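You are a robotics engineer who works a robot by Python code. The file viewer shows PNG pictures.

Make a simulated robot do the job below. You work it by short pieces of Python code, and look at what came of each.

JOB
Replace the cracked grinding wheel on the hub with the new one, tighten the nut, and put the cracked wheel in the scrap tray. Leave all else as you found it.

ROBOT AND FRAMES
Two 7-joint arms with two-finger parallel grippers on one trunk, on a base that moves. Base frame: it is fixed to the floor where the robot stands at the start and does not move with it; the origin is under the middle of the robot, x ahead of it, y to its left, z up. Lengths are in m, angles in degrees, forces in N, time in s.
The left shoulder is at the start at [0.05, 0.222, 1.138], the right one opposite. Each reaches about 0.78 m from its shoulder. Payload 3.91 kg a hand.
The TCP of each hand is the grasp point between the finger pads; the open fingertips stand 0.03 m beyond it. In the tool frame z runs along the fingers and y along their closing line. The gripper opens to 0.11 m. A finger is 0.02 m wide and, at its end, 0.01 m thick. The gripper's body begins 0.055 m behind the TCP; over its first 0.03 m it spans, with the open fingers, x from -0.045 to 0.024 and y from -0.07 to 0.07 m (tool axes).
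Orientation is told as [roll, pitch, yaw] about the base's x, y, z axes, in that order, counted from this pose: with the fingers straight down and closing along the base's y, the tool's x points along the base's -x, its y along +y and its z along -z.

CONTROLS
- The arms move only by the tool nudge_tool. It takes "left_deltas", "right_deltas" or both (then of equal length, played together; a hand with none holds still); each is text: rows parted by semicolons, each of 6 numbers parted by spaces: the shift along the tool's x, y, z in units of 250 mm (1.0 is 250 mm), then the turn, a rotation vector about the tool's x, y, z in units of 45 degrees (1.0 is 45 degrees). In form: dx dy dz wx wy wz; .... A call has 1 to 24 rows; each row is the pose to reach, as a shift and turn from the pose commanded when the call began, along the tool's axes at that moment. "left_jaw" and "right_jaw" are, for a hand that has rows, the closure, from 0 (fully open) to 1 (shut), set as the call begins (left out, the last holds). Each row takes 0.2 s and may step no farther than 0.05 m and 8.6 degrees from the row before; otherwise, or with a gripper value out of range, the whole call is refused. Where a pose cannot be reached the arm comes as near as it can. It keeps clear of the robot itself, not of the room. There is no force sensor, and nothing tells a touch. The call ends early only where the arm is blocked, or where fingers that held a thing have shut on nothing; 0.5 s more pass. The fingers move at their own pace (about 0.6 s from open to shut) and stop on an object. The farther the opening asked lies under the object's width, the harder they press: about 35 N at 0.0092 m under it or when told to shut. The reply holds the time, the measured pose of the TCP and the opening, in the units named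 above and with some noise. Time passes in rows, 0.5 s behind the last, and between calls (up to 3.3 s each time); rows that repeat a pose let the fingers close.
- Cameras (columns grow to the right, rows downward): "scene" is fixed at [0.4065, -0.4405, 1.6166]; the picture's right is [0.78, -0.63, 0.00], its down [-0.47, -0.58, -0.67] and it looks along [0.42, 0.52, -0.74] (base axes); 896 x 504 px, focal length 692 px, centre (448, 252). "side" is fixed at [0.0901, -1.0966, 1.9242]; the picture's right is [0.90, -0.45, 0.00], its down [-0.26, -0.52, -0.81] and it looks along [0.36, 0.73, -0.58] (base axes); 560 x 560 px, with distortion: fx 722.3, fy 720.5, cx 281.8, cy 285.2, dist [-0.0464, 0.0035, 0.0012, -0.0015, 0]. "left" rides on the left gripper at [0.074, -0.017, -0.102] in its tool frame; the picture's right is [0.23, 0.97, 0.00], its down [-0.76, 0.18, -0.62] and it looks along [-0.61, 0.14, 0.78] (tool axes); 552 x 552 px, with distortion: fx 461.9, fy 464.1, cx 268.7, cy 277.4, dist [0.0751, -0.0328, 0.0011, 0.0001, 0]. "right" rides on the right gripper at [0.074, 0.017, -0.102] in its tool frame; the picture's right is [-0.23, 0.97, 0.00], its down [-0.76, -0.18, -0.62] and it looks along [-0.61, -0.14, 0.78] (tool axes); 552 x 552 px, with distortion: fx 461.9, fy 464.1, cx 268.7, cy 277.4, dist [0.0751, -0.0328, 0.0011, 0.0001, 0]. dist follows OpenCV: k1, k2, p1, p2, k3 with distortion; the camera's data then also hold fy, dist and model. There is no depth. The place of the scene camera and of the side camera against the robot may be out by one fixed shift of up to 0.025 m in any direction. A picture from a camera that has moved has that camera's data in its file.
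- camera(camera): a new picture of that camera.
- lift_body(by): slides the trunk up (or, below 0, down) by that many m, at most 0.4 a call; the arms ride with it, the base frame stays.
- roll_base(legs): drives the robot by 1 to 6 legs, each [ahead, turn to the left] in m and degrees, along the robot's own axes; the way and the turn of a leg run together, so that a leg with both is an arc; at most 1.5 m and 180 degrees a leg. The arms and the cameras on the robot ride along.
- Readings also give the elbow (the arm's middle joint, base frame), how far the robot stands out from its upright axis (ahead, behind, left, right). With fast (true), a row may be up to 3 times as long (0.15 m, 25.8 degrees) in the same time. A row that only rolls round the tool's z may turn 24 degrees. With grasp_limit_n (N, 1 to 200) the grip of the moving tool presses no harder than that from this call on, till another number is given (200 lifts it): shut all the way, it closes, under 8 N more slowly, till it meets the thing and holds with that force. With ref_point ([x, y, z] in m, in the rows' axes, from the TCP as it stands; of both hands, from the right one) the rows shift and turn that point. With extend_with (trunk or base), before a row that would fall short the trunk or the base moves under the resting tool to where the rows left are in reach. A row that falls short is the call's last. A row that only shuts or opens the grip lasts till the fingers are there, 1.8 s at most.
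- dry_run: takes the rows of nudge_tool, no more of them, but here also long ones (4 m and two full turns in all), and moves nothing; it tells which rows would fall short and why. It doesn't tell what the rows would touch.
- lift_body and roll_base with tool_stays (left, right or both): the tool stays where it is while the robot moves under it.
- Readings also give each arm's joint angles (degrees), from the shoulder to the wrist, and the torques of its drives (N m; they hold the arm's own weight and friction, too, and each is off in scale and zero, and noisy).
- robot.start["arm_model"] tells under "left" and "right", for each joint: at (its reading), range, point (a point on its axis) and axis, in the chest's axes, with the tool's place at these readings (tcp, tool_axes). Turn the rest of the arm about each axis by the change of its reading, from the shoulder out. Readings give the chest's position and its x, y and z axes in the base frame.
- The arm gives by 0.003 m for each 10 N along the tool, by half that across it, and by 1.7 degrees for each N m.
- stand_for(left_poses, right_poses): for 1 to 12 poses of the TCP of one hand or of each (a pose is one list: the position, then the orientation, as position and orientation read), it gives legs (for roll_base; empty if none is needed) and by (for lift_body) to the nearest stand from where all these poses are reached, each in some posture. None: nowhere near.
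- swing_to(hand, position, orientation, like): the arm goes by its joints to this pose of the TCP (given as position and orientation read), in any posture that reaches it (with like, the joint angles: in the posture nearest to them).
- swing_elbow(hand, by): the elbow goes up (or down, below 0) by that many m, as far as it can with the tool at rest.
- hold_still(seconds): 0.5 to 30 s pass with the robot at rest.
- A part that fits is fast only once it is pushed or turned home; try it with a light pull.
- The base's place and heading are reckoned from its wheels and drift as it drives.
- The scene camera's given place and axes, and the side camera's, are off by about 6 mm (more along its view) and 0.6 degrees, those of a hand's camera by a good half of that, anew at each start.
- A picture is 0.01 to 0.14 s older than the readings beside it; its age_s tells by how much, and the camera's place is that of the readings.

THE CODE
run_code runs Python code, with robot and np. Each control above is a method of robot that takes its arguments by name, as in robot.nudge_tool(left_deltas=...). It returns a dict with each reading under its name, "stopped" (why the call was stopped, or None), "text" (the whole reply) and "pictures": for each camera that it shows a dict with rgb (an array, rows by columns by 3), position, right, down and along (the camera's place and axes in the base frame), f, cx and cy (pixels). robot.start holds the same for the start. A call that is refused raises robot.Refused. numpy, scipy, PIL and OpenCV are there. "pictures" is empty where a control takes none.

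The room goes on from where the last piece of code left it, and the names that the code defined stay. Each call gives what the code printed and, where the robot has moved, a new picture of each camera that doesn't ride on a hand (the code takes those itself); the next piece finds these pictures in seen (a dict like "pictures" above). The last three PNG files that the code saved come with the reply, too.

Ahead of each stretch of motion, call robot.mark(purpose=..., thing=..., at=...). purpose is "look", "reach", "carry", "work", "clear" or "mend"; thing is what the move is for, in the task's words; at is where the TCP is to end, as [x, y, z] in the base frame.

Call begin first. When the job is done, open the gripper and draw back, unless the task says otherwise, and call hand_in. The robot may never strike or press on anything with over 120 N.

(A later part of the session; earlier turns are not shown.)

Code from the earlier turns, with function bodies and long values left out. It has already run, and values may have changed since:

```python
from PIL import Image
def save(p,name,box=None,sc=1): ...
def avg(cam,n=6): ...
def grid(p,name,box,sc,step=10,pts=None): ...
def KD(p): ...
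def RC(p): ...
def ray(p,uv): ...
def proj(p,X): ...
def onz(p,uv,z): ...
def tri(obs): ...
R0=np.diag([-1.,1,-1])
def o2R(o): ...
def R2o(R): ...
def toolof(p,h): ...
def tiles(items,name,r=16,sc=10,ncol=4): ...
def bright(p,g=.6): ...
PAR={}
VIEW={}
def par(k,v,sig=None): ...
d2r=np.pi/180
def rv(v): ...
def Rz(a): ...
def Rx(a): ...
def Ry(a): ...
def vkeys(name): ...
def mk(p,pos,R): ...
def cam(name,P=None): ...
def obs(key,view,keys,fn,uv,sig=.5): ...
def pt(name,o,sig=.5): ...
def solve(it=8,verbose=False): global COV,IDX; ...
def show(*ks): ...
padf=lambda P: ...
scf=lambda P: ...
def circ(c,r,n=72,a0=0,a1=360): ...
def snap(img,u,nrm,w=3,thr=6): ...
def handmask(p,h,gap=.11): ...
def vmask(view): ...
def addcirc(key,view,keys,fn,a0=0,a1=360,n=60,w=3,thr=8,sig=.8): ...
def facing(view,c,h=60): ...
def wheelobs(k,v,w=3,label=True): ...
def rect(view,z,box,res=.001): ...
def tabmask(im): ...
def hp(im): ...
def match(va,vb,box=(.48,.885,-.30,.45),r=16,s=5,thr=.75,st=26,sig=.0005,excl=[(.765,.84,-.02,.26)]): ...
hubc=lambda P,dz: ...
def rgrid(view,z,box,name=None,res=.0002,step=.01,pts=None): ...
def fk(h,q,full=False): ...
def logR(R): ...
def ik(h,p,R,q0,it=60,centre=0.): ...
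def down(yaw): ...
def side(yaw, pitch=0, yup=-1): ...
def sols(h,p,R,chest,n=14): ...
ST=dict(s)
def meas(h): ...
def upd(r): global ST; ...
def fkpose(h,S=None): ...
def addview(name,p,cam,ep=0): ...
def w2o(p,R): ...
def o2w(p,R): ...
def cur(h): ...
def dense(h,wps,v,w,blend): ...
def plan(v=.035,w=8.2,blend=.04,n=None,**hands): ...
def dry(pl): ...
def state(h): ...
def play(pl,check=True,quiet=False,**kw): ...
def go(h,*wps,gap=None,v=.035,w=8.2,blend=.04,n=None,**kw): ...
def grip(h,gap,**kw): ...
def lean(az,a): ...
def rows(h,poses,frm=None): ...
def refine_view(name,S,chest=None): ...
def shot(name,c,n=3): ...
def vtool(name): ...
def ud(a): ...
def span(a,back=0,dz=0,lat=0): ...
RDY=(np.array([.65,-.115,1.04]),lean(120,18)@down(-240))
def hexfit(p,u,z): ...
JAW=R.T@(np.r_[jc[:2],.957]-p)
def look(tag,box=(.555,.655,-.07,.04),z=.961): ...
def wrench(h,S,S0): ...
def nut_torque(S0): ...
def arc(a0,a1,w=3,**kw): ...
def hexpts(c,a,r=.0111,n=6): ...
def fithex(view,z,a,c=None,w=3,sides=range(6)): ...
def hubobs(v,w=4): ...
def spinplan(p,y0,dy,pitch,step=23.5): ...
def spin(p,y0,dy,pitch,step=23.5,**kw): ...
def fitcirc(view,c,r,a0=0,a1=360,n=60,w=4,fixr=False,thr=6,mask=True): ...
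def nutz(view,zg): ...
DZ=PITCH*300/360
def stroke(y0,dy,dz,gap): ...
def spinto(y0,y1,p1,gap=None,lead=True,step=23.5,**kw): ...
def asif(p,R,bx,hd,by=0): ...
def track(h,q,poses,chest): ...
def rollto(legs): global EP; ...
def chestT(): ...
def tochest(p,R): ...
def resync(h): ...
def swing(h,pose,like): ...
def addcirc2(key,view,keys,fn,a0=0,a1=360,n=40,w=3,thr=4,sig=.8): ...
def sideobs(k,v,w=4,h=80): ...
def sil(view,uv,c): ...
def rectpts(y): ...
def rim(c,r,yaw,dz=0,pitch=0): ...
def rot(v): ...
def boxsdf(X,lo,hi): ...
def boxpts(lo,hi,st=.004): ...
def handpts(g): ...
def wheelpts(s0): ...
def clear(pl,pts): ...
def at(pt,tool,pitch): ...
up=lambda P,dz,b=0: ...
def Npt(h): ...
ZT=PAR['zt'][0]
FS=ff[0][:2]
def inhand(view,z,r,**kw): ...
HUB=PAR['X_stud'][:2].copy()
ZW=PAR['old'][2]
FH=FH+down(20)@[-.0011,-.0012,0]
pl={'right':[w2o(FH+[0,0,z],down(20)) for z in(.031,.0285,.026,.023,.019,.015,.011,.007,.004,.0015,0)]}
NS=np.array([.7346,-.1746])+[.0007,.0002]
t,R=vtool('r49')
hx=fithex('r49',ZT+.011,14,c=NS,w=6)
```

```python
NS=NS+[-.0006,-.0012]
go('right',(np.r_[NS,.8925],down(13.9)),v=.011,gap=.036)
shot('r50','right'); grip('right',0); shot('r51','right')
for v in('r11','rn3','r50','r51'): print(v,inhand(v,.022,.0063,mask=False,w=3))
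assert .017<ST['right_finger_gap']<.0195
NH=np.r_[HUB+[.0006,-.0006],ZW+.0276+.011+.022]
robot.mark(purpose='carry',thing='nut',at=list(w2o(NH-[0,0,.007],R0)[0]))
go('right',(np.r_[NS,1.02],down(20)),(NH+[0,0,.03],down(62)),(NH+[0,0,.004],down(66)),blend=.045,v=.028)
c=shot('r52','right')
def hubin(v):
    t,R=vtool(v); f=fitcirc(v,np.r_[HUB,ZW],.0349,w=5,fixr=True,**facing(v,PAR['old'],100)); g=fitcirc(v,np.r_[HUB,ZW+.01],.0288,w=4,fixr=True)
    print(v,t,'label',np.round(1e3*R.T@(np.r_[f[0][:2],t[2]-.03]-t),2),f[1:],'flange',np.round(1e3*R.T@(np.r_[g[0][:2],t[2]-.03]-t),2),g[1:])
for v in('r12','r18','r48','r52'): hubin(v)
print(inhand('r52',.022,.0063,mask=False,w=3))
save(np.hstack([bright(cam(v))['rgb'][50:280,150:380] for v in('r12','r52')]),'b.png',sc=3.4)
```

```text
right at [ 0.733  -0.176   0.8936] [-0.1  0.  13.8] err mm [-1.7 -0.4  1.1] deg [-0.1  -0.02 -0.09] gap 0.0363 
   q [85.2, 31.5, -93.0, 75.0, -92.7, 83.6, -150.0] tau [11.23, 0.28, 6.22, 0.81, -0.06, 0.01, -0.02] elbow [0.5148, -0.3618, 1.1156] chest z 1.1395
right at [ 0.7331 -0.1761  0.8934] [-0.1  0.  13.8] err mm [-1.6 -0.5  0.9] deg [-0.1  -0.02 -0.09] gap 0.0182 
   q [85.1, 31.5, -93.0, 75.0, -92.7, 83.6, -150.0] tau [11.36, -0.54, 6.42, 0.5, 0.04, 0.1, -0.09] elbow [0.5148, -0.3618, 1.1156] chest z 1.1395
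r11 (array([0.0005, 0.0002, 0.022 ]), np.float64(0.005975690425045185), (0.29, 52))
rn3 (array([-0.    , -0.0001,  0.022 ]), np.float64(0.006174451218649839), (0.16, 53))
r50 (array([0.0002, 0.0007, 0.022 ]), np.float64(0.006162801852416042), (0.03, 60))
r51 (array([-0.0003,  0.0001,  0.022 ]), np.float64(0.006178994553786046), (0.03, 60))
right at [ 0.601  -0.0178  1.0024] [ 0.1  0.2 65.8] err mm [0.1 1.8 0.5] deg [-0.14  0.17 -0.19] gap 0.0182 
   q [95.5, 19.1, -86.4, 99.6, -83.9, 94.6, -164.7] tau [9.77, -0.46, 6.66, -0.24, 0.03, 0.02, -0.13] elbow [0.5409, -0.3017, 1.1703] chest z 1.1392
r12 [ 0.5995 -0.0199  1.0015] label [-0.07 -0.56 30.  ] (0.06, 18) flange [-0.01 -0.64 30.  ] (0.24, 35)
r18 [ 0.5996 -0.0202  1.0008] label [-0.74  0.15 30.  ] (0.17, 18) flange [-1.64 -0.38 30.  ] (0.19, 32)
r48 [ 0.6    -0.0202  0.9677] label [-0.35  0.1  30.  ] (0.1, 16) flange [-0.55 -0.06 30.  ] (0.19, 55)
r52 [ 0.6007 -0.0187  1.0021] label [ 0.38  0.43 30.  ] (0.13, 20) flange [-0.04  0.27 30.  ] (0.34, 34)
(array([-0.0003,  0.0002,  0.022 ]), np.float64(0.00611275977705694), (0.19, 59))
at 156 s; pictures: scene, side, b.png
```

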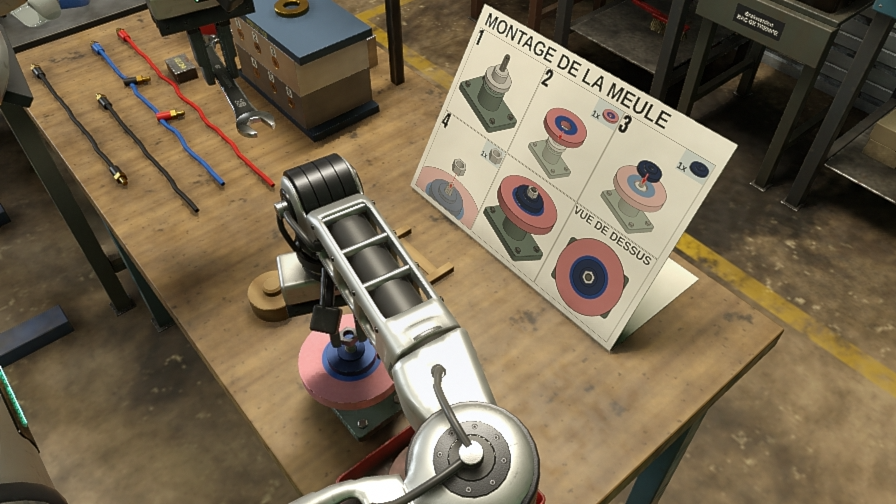

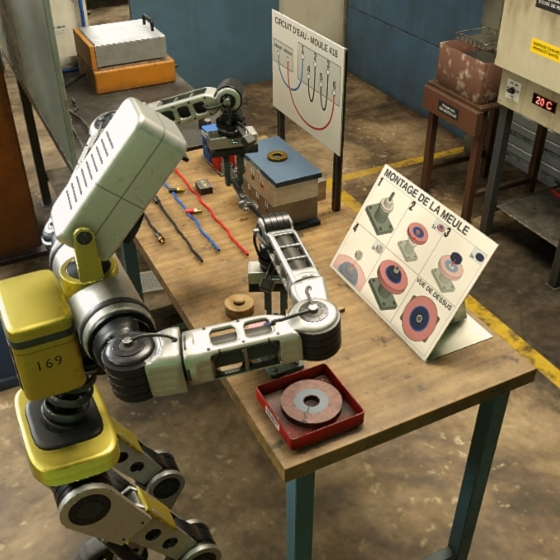

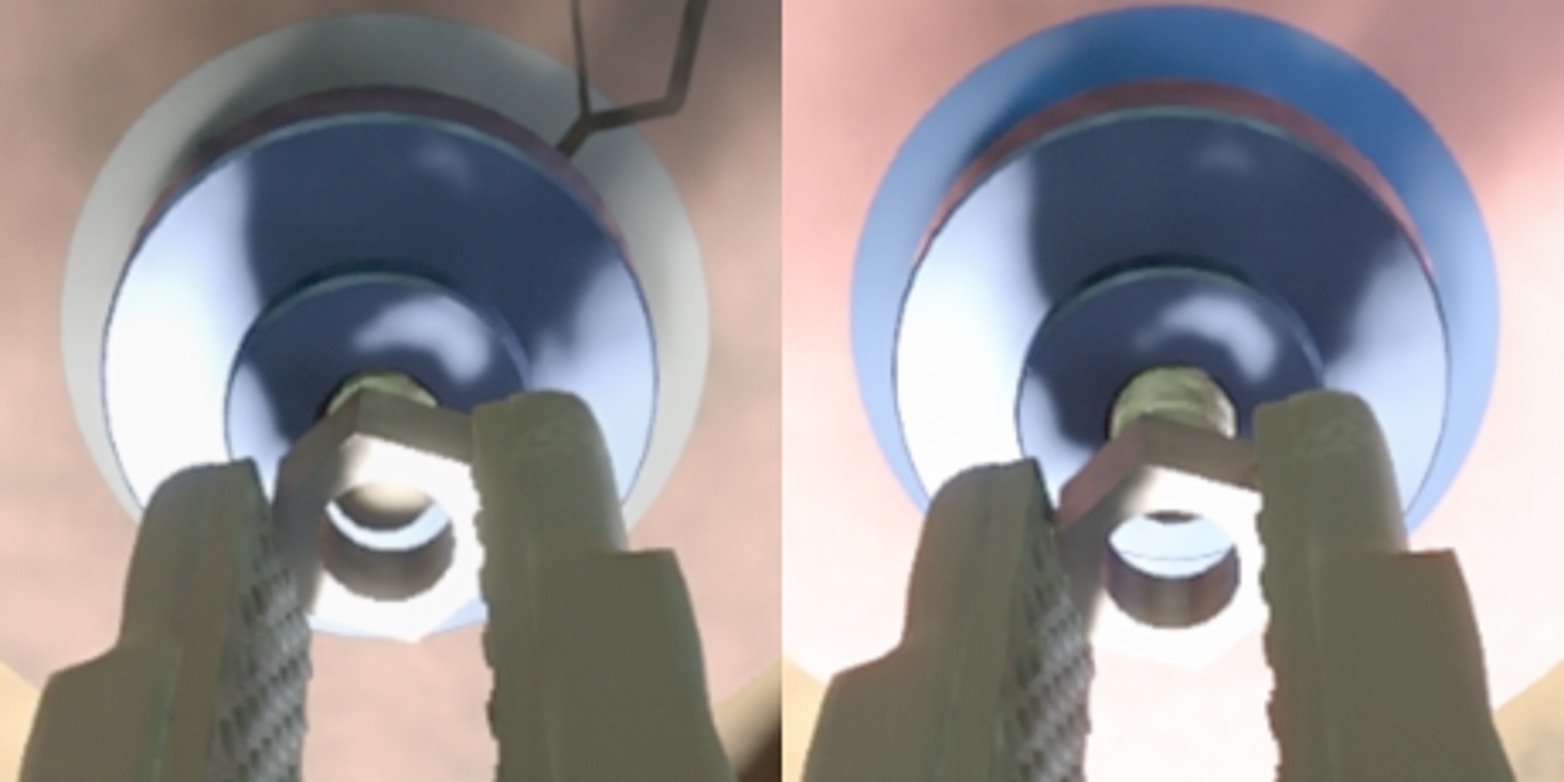

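```python
NH=NH+down(66)@[.0003,.0002,0]; N0=np.r_[NH[:2],.9902]
go('right',(N0,down(66)),v=.003)
shot('r53','right'); z=nutz('r53',ZW+.0317); print(np.round(wrench('right',ST,VIEW['r52']['ST']),2))
assert z<.0335
robot.mark(purpose='work',thing='nut',at=list(w2o(N0-[0,0,DZ],R0)[0]))
spinto(66,-234,N0-[0,0,DZ])
shot('r54','right'); z=nutz('r54',ZW+.0303); print(np.round(wrench('right',ST,VIEW['r52']['ST']),2))
save(np.hstack([bright(cam(v))['rgb'][130:270,200:320] for v in('r53','r54')]),'b.png',sc=5)
```

```text
right at [ 0.5994 -0.0193  0.9939] [ 0.1  0.3 65.8] err mm [-1.2  0.5  3.7] deg [-0.23  0.21 -0.19] gap 0.0182 
   q [94.6, 19.4, -87.1, 100.2, -84.9, 93.8, -164.6] tau [8.28, 0.01, 5.32, 0.18, -0.17, -0.33, -0.09] elbow [0.5409, -0.3048, 1.1618] chest z 1.1393
r53 nut top over wheel mm 31.79 hole r 6.27 (0.08, 49) (0.14, 19) hub-tool mm [0.3 0.7]
[-1.78 -2.39 -5.64  0.76 -0.59 -0.04]
right at [ 0.5989 -0.0204  0.9911] [  0.    0.2 125.9] err mm [-1.7 -0.6  2.4] deg [-0.16 -0.12 -0.09] gap 0.0182 
   q [104.7, 18.9, -99.2, 100.4, -77.2, 83.4, 133.9] tau [8.89, -0.71, 5.38, -0.13, 0.34, -0.48, -0.06] elbow [0.5333, -0.2988, 1.2096] chest z 1.1399
r54 nut top over wheel mm 30.55 hole r 6.27 (0.18, 59) (0.15, 19) hub-tool mm [-0.4  0.8]
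[ 0.2   0.43 -4.27  0.44  0.23 -0.07]
at 160 s; pictures: scene, side, b.png
```

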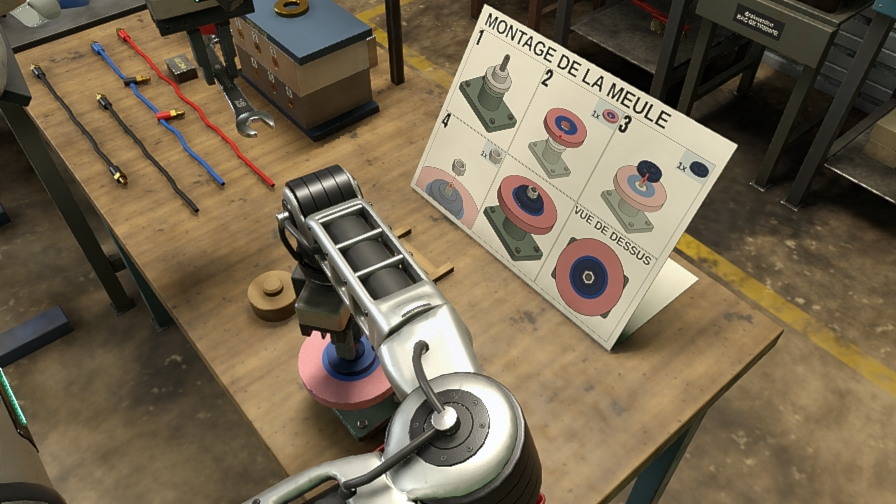

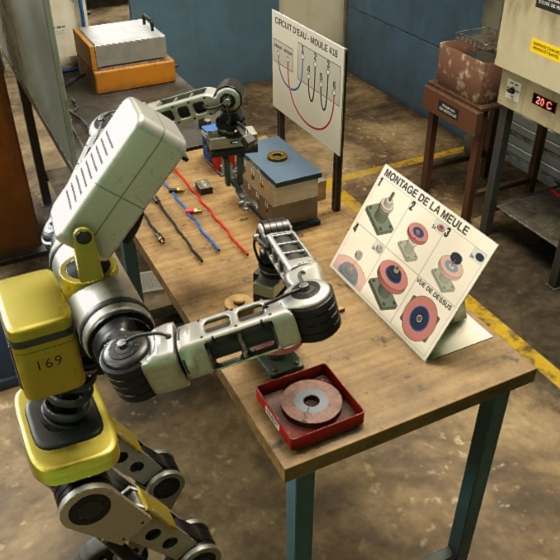

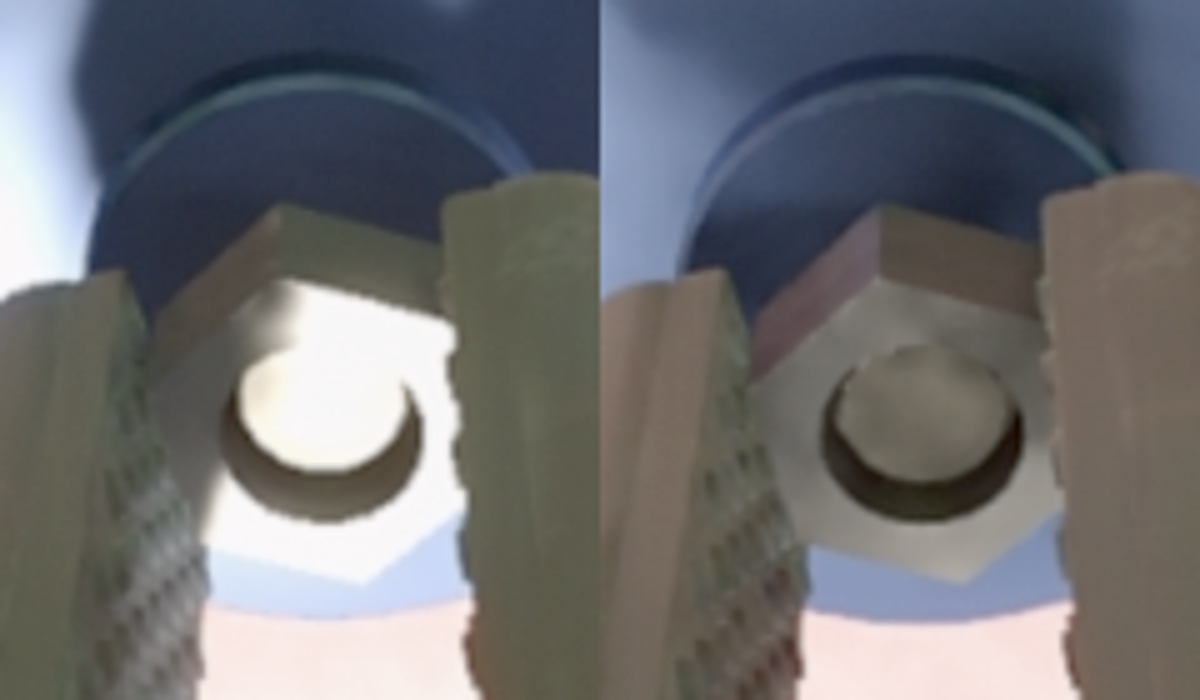

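```python
zc=.9909; ims=[]; last=.0305
for k in(1,2,3):
    robot.mark(purpose='work',thing='nut',at=list(w2o(np.r_[NH[:2],zc-DZ],R0)[0]))
    spinto(-234,66,np.r_[NH[:2],zc],.032,quiet=True); SFREE=ST
    grip('right',0,quiet=True); print('gap',ST['right_finger_gap'])
    spinto(66,-234,np.r_[NH[:2],zc-DZ]); zc-=DZ
    c=shot('rm%d'%k,'right'); z=nutz('rm%d'%k,ZW+last-DZ); ims.append(bright(c)['rgb'][130:270,200:320])
    d=last-z-DZ; last-=DZ
    if abs(d)>.0009 or not .017<ST['right_finger_gap']<.0195 or abs(ST['right_joint torques'][6]+.1)>.25: print('stop',k,d); break
save(np.hstack(ims+[bright(cam('r10'))['rgb'][130:270,200:320]]),'b.png',sc=3.5)
```

```text
gap 0.0181
right at [ 0.5996 -0.0196  0.9916] [  0.2  -0.1 125.8] err mm [-1.   0.2  2.2] deg [-0.04  0.22 -0.19] gap 0.0181 
   q [104.6, 19.0, -99.1, 100.3, -77.0, 83.5, 133.8] tau [10.14, -0.06, 6.59, -0.95, 0.03, -0.05, -0.02] elbow [0.5315, -0.2977, 1.2102] chest z 1.1392
rm1 nut top over wheel mm 29.77 hole r 6.07 (0.2, 58) (0.16, 19) hub-tool mm [-0.3  0.5]
gap 0.0179
right at [ 0.6004 -0.0195  0.9886] [ -0.1  -0.1 126. ] err mm [-0.2  0.3  0.6] deg [ 0.14 -0.02  0.01] gap 0.0179 
   q [104.1, 19.0, -98.9, 100.5, -77.6, 83.4, 134.0] tau [10.21, -0.26, 6.26, -1.32, 0.11, 0.05, -0.05] elbow [0.5351, -0.2976, 1.2046] chest z 1.1397
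rm2 nut top over wheel mm 28.38 hole r 5.66 (0.26, 58) (0.1, 19) hub-tool mm [ 0.2 -0. ]
gap 0.0183
right at [ 0.5994 -0.0195  0.9865] [ -0.1   0.  125.9] err mm [-1.2  0.3 -0. ] deg [ 0.06 -0.08 -0.09] gap 0.0183 
   q [103.6, 19.1, -98.7, 100.5, -78.0, 83.5, 133.9] tau [10.23, -0.04, 6.19, -0.69, -0.01, -0.13, -0.05] elbow [0.537, -0.301, 1.2062] chest z 1.1397
rm3 nut top over wheel mm 25.86 hole r 6.31 (0.06, 56) (0.08, 18) hub-tool mm [0.  0.3]
at 182 s; pictures: scene, side, b.png
```

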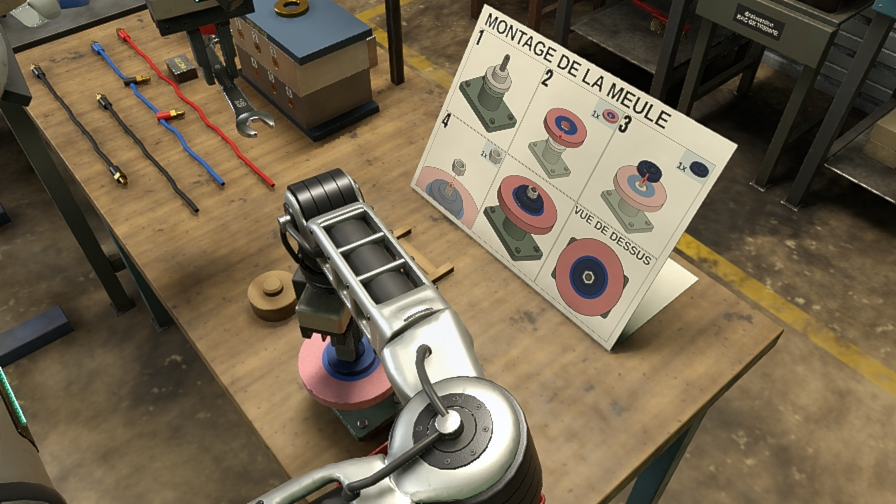

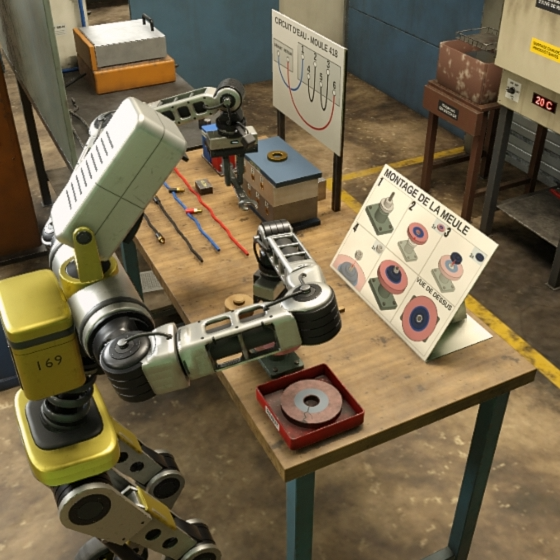

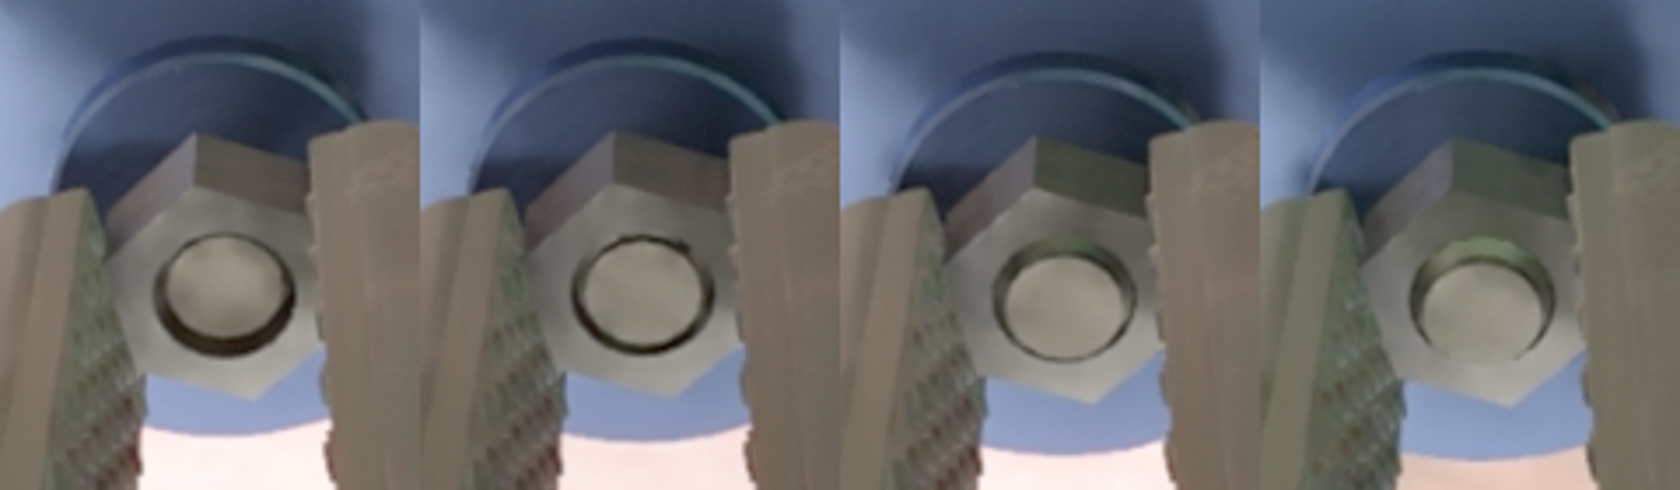

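```python
robot.mark(purpose='work',thing='nut',at=list(w2o(np.r_[NH[:2],zc-.0012],R0)[0]))
spinto(-234,66,np.r_[NH[:2],zc],.032,quiet=True); print(ST['right_joint torques'])
grip('right',0,quiet=True); print('gap',ST['right_finger_gap'])
y=66
for dy in(225,20,20,20,15):
    zc-=DZ*dy/300
    spinto(y,y-dy,np.r_[NH[:2],zc],step=23.5 if dy>100 else 8.4); y-=dy
    if abs(ST['right_joint torques'][6]+.08)>.18 or ST['right_finger_gap']>.019: break
print(y)
c=shot('r55','right'); nutz('r55',ZW+.025)
save(np.hstack([bright(cam(v))['rgb'][130:270,200:320] for v in('r55','r10')]),'b.png',sc=5)
```

```text
[10.4, -0.33, 6.52, 0.03, -0.07, 0.2, -0.11]
gap 0.0182
right at [ 0.6    -0.0202  0.9862] [  -0.1   -0.2 -159.2] err mm [-0.6 -0.4  0.8] deg [ 0.02  0.22 -0.19] gap 0.0182 
   q [99.8, 19.4, -94.5, 100.4, -81.0, 87.1, 59.7] tau [10.24, 0.27, 6.43, -0.59, 0.01, -0.1, -0.07] elbow [0.5397, -0.3023, 1.1859] chest z 1.1394
right at [ 0.6    -0.0202  0.9861] [  -0.2   -0.2 -178.7] err mm [-0.6 -0.4  0.8] deg [0.2  0.2  0.31] gap 0.0182 
   q [100.4, 19.4, -95.2, 100.4, -80.6, 86.5, 79.1] tau [10.28, -0.27, 6.4, -0.89, 0.11, -0.08, 0.17] elbow [0.5362, -0.2985, 1.1925] chest z 1.1394
-179
r55 nut top over wheel mm 25.27 hole r 6.35 (0.22, 57) (0.12, 18) hub-tool mm [-0.3  0.3]
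at 190 s; pictures: scene, side, b.png
```

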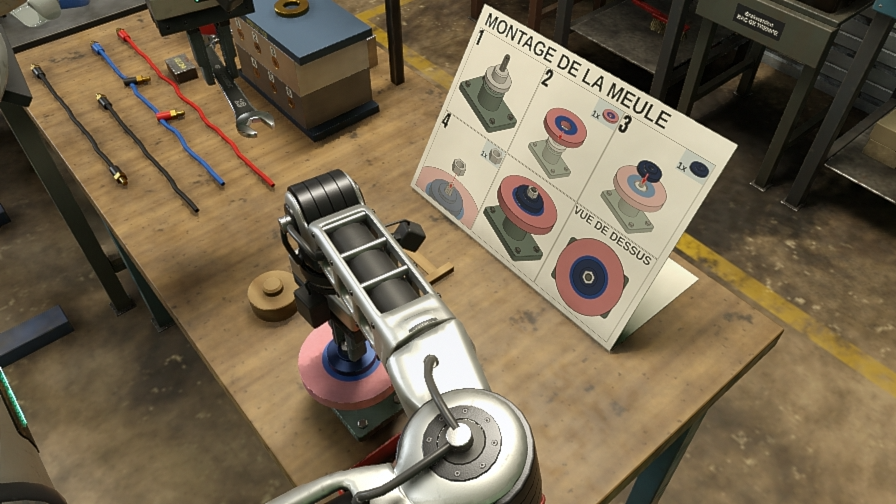

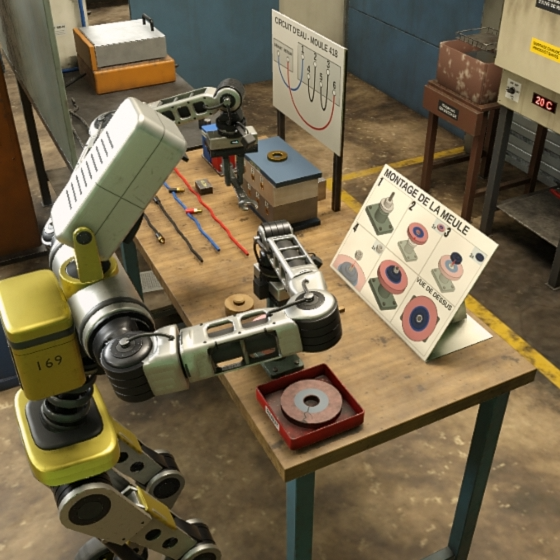

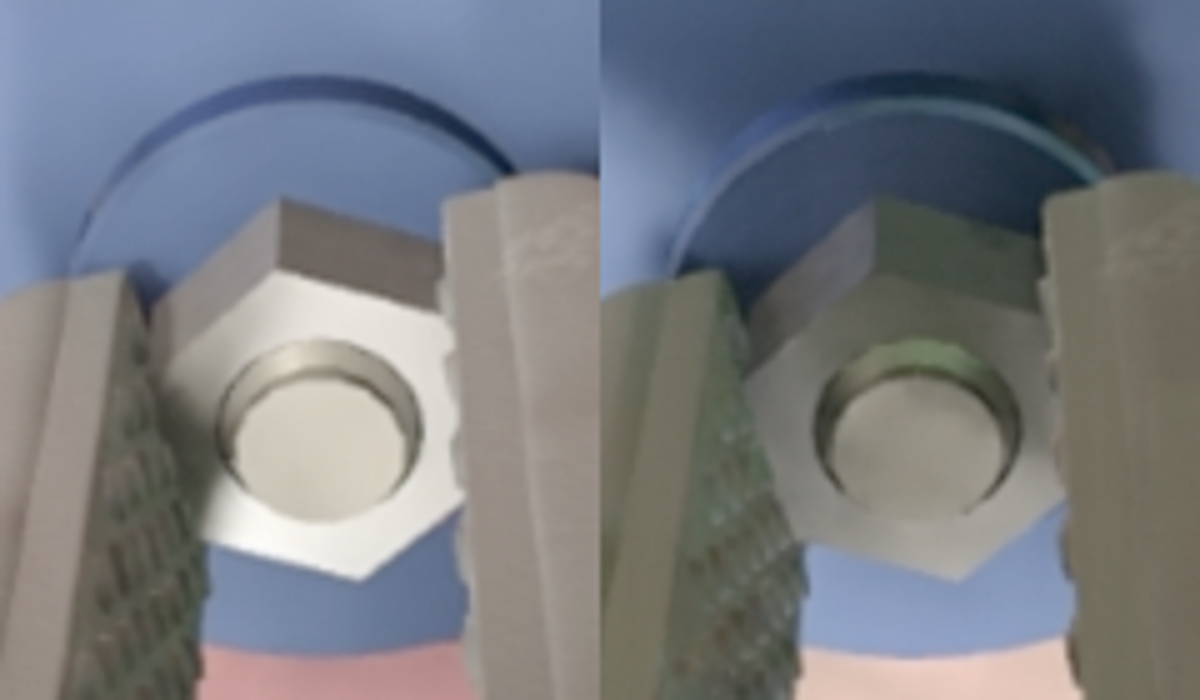

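```python
def nutstud(v,a,z=None,sides=range(6),w=2.5):
    z=z or ZW+.0253; zs=ZW+.0277
    hx,e=fithex(v,z,a,c=HUB,w=4,sides=sides)
    st=fitcirc(v,np.r_[hx[:2],zs],.0051,w=w,mask=False,thr=3)
    o=cam(v)['position']; d=np.r_[hx[:2],z]-o; u=d[:2]/np.linalg.norm(d[:2]); tn=np.linalg.norm(d[:2])/-d[2]
    df=hx[:2]-st[0][:2]
    print(v,'angle %.1f af %.2f rms %.2f'%(hx[2],hx[3]*2e3,e),'stud r %.2f'%(st[0][2]*1e3),st[1:],'protrusion mm %.2f'%((zs-z-df@u/tn)*1e3),'lateral %.2f'%(1e3*(df[0]*u[1]-df[1]*u[0])))
for v,a in(('r3',0),('r4',0),('r7',6),('r8',6),('r9',6)): nutstud(v,a,w=1.5)
for v,a in(('r10',6),('rm3',6)): nutstud(v,a,sides=[1,2,4,5],w=1.5)
nutstud('r55',1.5,sides=[0,2,3,5],w=1.5)
```

```text
r3 angle 0.6 af 19.21 rms 0.10 stud r 5.79 (0.47, 54) protrusion mm 3.13 lateral 0.37
r4 angle -0.5 af 19.24 rms 0.14 stud r 5.02 (0.22, 38) protrusion mm 2.38 lateral 0.04
r7 angle 5.8 af 19.22 rms 0.10 stud r 6.04 (0.43, 51) protrusion mm 2.99 lateral 0.46
r8 angle 5.7 af 19.22 rms 0.11 stud r 5.15 (0.2, 59) protrusion mm 2.43 lateral -0.05
r9 angle 5.3 af 19.20 rms 0.06 stud r 5.07 (0.15, 60) protrusion mm 2.21 lateral 0.00
r10 angle 5.8 af 19.08 rms 0.06 stud r 5.02 (0.17, 60) protrusion mm 2.19 lateral -0.01
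rm3 angle 5.9 af 19.22 rms 0.05 stud r 5.26 (0.17, 60) protrusion mm 1.87 lateral 0.05
r55 angle 1.4 af 19.17 rms 0.04 stud r 5.02 (0.12, 59) protrusion mm 2.37 lateral -0.01
at 190 s; pictures: none, as the robot has not moved
```

```python
robot.mark(purpose='clear',thing='nut',at=list(w2o(*RDY)[0]))
grip('right',.075); shot('r56','right'); nutstud('r56',1.5,w=1.5)
an=fithex('r56',ZW+.0253,1.5,c=HUB)[0][2]; B0=an-60
ZN=.9565
go('right',(np.r_[NH[:2],1.04],down(y-15)),RDY,v=.022,blend=.027)
robot.mark(purpose='carry',thing='spanner',at=list(w2o(*span(B0))[0]))
go('left',span(B0,.085,.012),span(B0,.036,.0005),blend=.04,v=.03)
shot('r57','right'); shot('s57','scene'); shot('l57','left')
grid(cam('r57'),'a.png',(245,215,380,320),9,step=5)
Image.fromarray(np.hstack([rgrid(v,ZW+.025,(.55,.62,-.04,.04),res=.00012) for v in('r57','s57')])).save('b.png')
save(np.hstack([cam(v)['rgb'][:400,150:420] for v in('l5','l57')]),'c.png',sc=2)
```

```text
right at [ 0.5998 -0.0204  0.9861] [  -0.1   -0.2 -179.2] err mm [-0.8 -0.6  0.8] deg [ 0.1   0.2  -0.19] gap 0.0752 
   q [100.4, 19.5, -95.2, 100.5, -80.5, 86.5, 79.7] tau [9.69, -0.36, 6.69, -1.0, 0.03, 0.12, -0.15] elbow [0.5362, -0.2985, 1.1925] chest z 1.1394
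r56 angle 1.2 af 19.18 rms 0.03 stud r 5.00 (0.16, 58) protrusion mm 2.39 lateral 0.03
right at [ 0.6494 -0.1149  1.0406] [  0.2 -18.  119.8] err mm [-0.6  0.1  0.6] deg [-0.09  0.16 -0.13] gap 0.0752 
   q [102.7, 37.3, -92.7, 90.6, -63.3, 87.7, 114.2] tau [10.59, -0.92, 6.47, -0.64, 0.24, -0.13, -0.03] elbow [0.4942, -0.3869, 1.1929] chest z 1.1398
left at [0.5426 0.1314 0.9786] [ -0.1   0.2 105.3] err mm [-0.3 -1.6 -0.6] deg [-0.17 -0.15 -0.12] gap 0.0187 
   q [110.8, 41.5, -106.6, 124.3, -78.7, 79.3, 4.8] tau [10.48, -0.57, 5.69, -0.82, -0.08, -0.11, 0.07] elbow [0.4744, 0.4067, 1.2218] chest z 1.1398
at 196 s; pictures: scene, side, a.png, b.png, c.png
```

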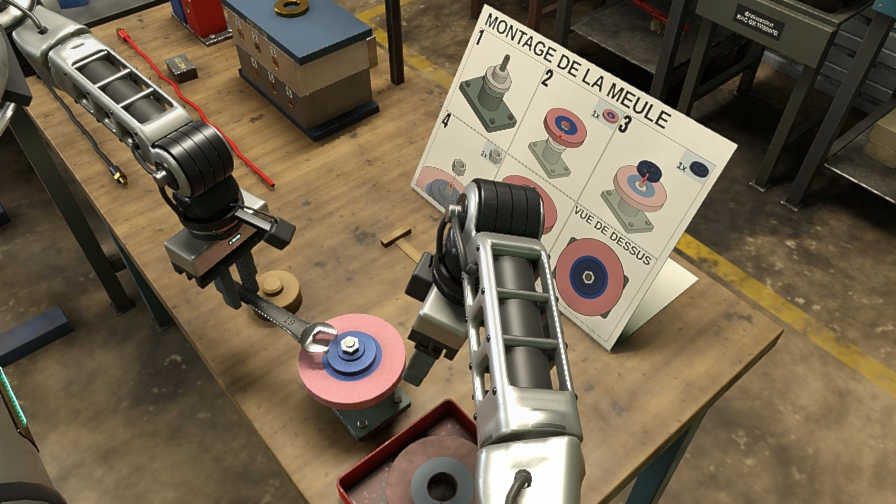

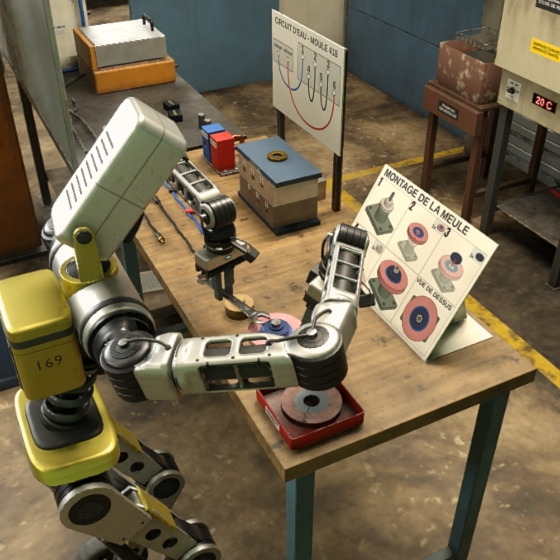

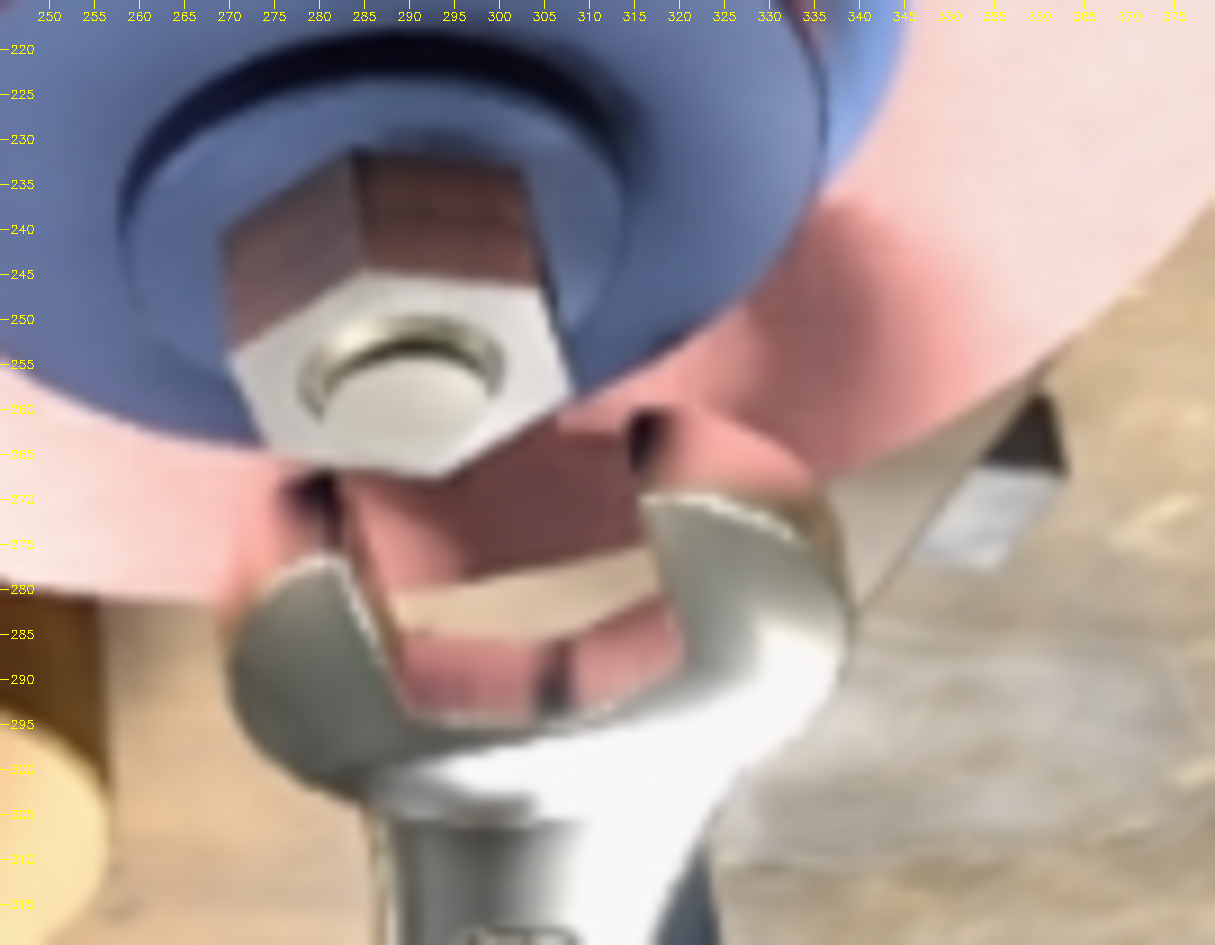

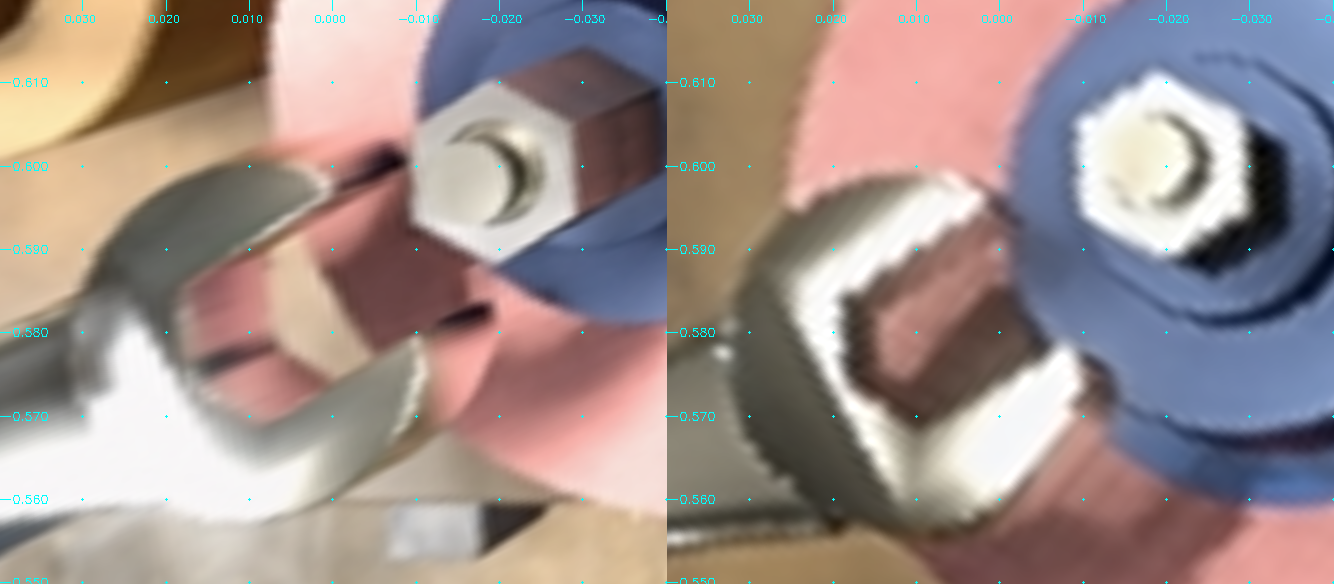

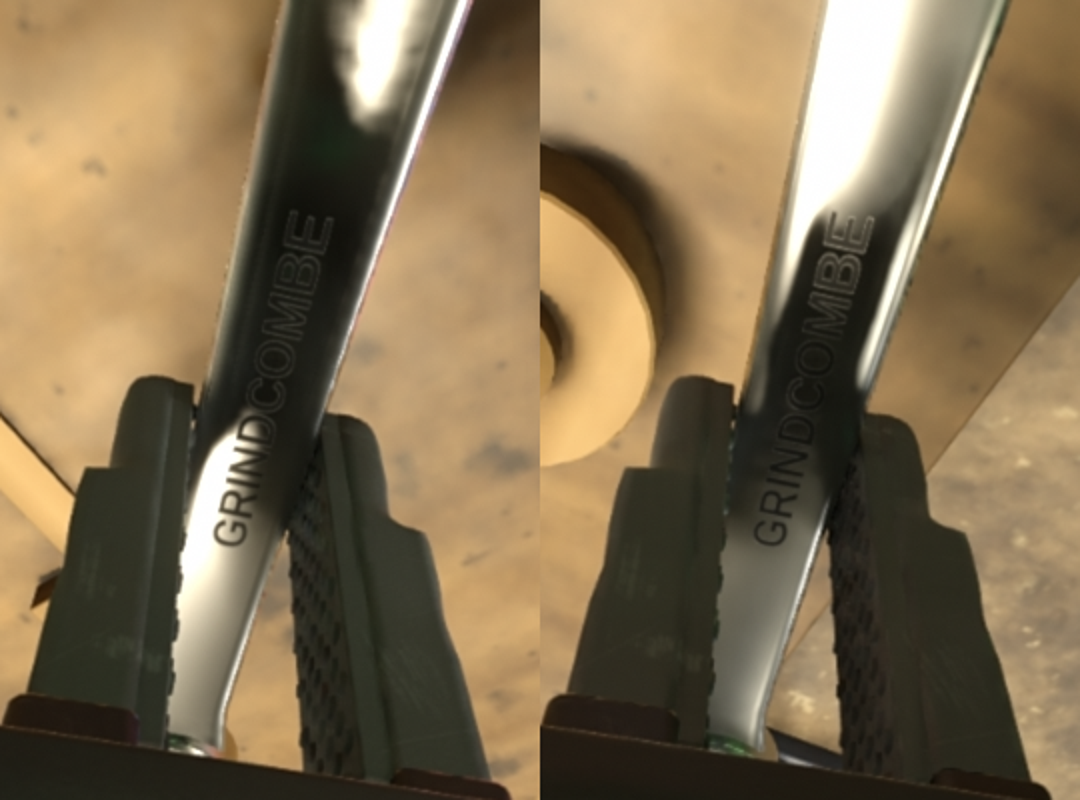

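```python
c3,s3=cam('r57'),cam('s57'); zt_=ZW+.025
hx=fithex('r57',zt_,1.2)[0]; print(hx)
c3=mk(c3,c3['position']+np.r_[HUB-hx[:2],0],RC(c3))
def r2w(px,py): return np.array([.62-(py+1)*.00012,.04-(px-667+1)*.00012,zt_])
js=[proj(s3,r2w(*u)) for u in[(983,205),(843,292),(919,428),(1066,340)]]
jr=[(283,276.5),(290.7,293.6),(320.7,289),(315.5,270)]
J=[]
for a,b in zip(jr,js): X,e=tri([(c3,a),(s3,b)]); J.append(X); print(X,e)
zj=np.mean(J,0)[2]; J=onz(c3,jr,zj); print(J)
d=(J[0]-J[1])+(J[3]-J[2]); aj=np.arctan2(d[1],d[0])/d2r; print('dir',aj,'B0',B0,'width',(J[0]+J[1]-J[2]-J[3])@ud(aj+90)/2)
jc=(J[1]+J[2])/2+.0058*ud(aj); print('jaw centre',jc,'model',cur('left')[0]+cur('left')[1]@JAW)
```

```text
[ 0.5993 -0.0192  2.3354  0.0097]
[0.596  0.0036 0.96  ] [array([ 0., -0.]), array([ 0., -0.])]
[0.5853 0.02   0.9606] [array([ 0., -0.]), array([ 0., -0.])]
[0.5689 0.0105 0.9611] [array([ 0.1, -0.1]), array([-0. , -0.1])]
[ 0.5795 -0.0069  0.9604] [array([-0.2,  0.2]), array([0. , 0.1])]
[[ 0.5963  0.0028  0.9605]
 [ 0.5853  0.0202  0.9605]
 [ 0.5684  0.0115  0.9605]
 [ 0.5796 -0.0073  0.9605]]
dir -58.395251961351725 B0 -58.80844033476397 width 0.01921160919902312
jaw centre [0.5799 0.0109 0.9605] model [0.5817 0.0118 0.957 ]
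at 196 s; pictures: none, as the robot has not moved
```

```python
p,R=cur('left'); e=np.r_[jc[:2]-(p+R@JAW)[:2],0]
JAW=JAW+R.T@(e*.45); WO=-e*.55; ZN=.957+.0007
JA=R2o(R)[2]-aj; JA=(JA+164.24)/2; print(JAW,JA,WO)
def span(a,back=0,dz=0,lat=0):
    R=down(a+JA); return np.r_[HUB,ZN+dz]+WO-back*ud(a)+lat*ud(a+90)-R@JAW,R
B0=-58.6; SF=ST
robot.mark(purpose='work',thing='nut',at=list(w2o(*span(B0))[0]))
go('left',span(B0,.028),span(B0,.0005),v=.007,blend=.003); nut_torque(SF)
look('58',z=zt_)
```

```text
[ 0.1274 -0.0043  0.0222] 164.03274833133906 [ 0.001   0.0005 -0.    ]
left at [0.5631 0.1026 0.9792] [ -0.1   0.3 105.2] err mm [ 0.1 -0.9 -0.7] deg [-0.26 -0.18 -0.23] gap 0.0187 
   q [110.2, 34.7, -106.2, 117.8, -77.4, 78.5, 4.6] tau [11.12, -0.09, 5.96, -1.52, -0.24, -0.4, 0.11] elbow [0.4913, 0.3781, 1.2239] chest z 1.1401
F,M [ 1.74  0.6   0.76 -0.36  0.11  0.04] torque on nut -0.2
at 197 s; pictures: scene, side, a.png
```

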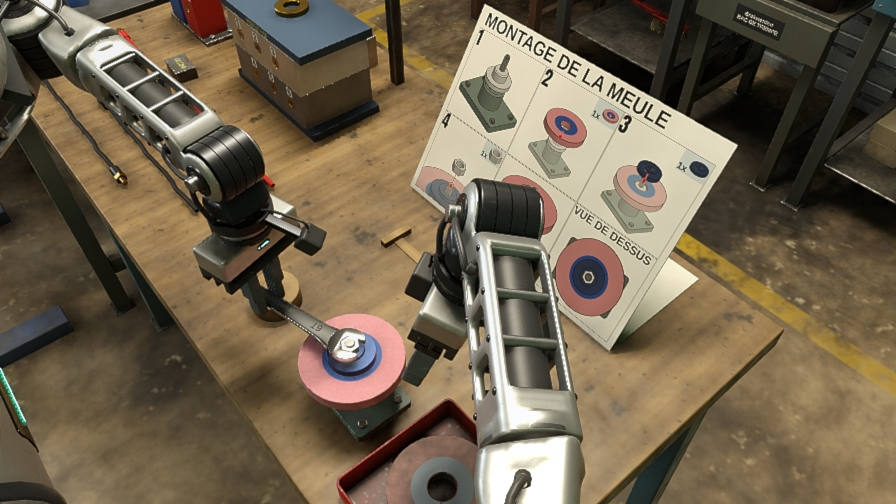

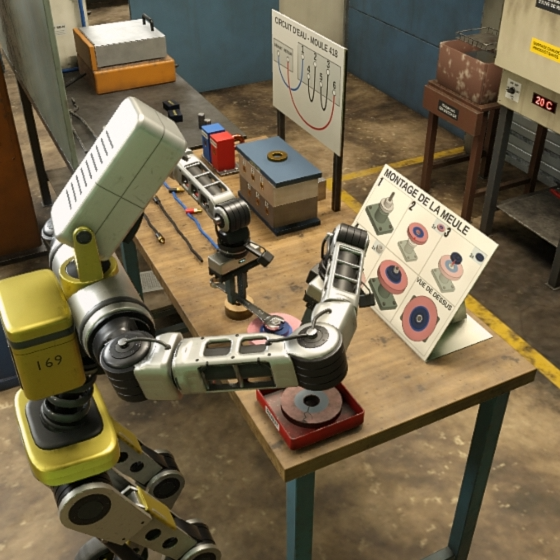

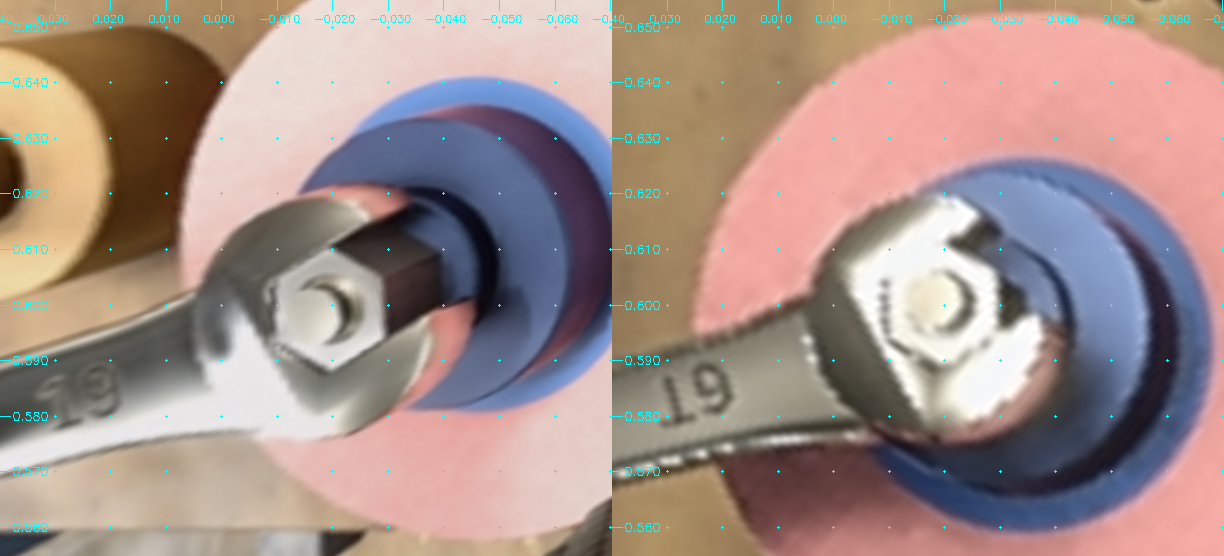

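```python
def arc(a0,a1,w=3,back=-.0005,**kw):
    n=max(2,int(abs(a1-a0)/2)); return go('left',*[span(a,back) for a in np.linspace(a0,a1,n+1)[1:]],w=w,blend=0,**kw)
robot.mark(purpose='work',thing='nut',at=list(w2o(*span(B0-15))[0]))
arc(B0,B0-15,2.5); nut_torque(SF); look('59',z=zt_)
```

```text
left at [0.5947 0.1082 0.981 ] [-0.1  0.  90.7] err mm [-1.5 -0.1  1.1] deg [ 0.   -0.1   0.27] gap 0.0187 
   q [108.0, 34.1, -105.2, 110.7, -77.8, 80.4, -15.9] tau [12.02, -0.66, 6.17, -2.16, -0.88, -0.45, 0.05] elbow [0.4974, 0.3756, 1.213] chest z 1.1401
F,M [ 4.62 -1.6   0.97  0.22  0.   -0.02] torque on nut -0.6
at 199 s; pictures: scene, side, a.png
```

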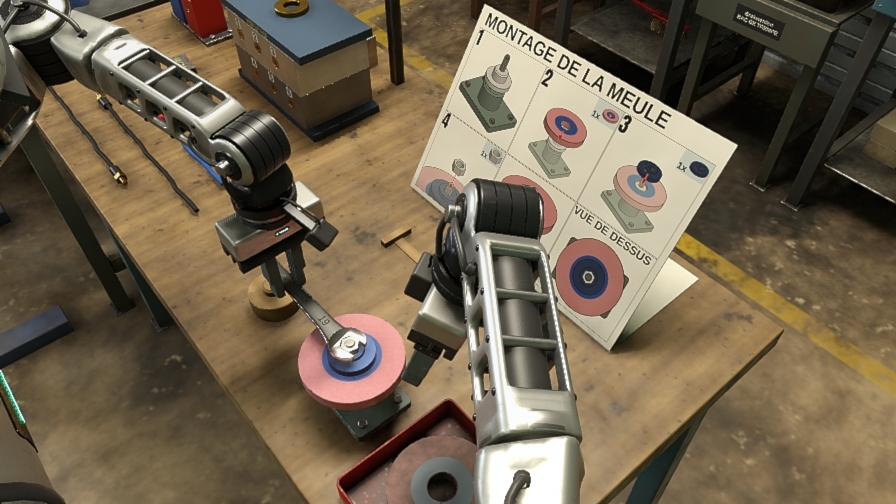

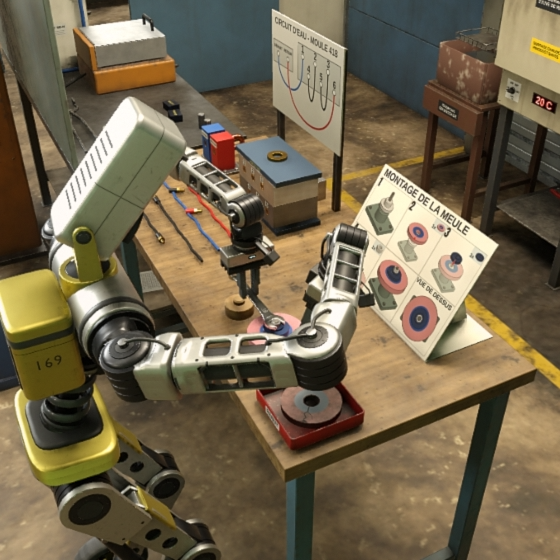

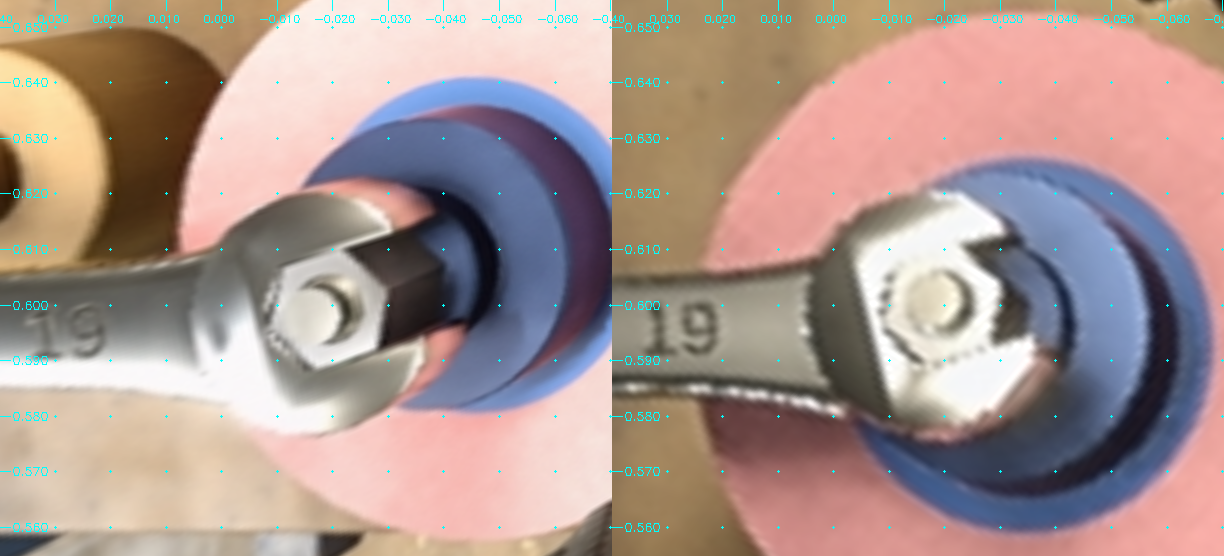

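```python
def tq(S0):
    W=wrench('left',ST,S0); r=cur('left')[0]-np.r_[HUB,ZN]; return -(np.cross(r,W[:3])[2]+W[5])
a=B0-15; ims=[]
for k in range(2):
    robot.mark(purpose='work',thing='nut',at=list(w2o(*span(a-8))[0]))
    arc(a,a-8,2.5); a-=8; nut_torque(SF); v='rt%d'%k; shot(v,'right',2); ims.append(rgrid(v,zt_,(.575,.625,-.045,.005),res=.0001))
    if tq(SF)>2.: break
print(a-B0); Image.fromarray(np.hstack(ims)).save('a.png')
```

```text
left at [0.6127 0.1074 0.9811] [ 0.2 -0.2 82.9] err mm [-1.2 -0.4  1.2] deg [0.22 0.17 0.47] gap 0.0187 
   q [106.8, 32.9, -104.4, 106.3, -77.8, 81.5, -26.7] tau [12.55, -1.24, 6.89, -2.5, -0.9, -0.91, -0.05] elbow [0.5014, 0.3661, 1.2114] chest z 1.1401
F,M [ 6.83 -3.96  1.98  0.28  0.26 -0.12] torque on nut -1.04
left at [0.6296 0.1049 0.981 ] [ 0.3  0.1 75.1] err mm [-1.8  0.1  1.1] deg [-0.02  0.32  0.67] gap 0.0187 
   q [105.4, 31.4, -103.6, 101.8, -77.8, 82.1, -37.2] tau [12.92, -0.41, 6.75, -2.62, -1.15, -1.07, -0.15] elbow [0.5079, 0.3635, 1.2075] chest z 1.1407
F,M [ 6.62 -1.18  1.69 -0.25 -0.08 -0.22] torque on nut -1.07
-30.999999999999993
at 202 s; pictures: scene, side, a.png
```

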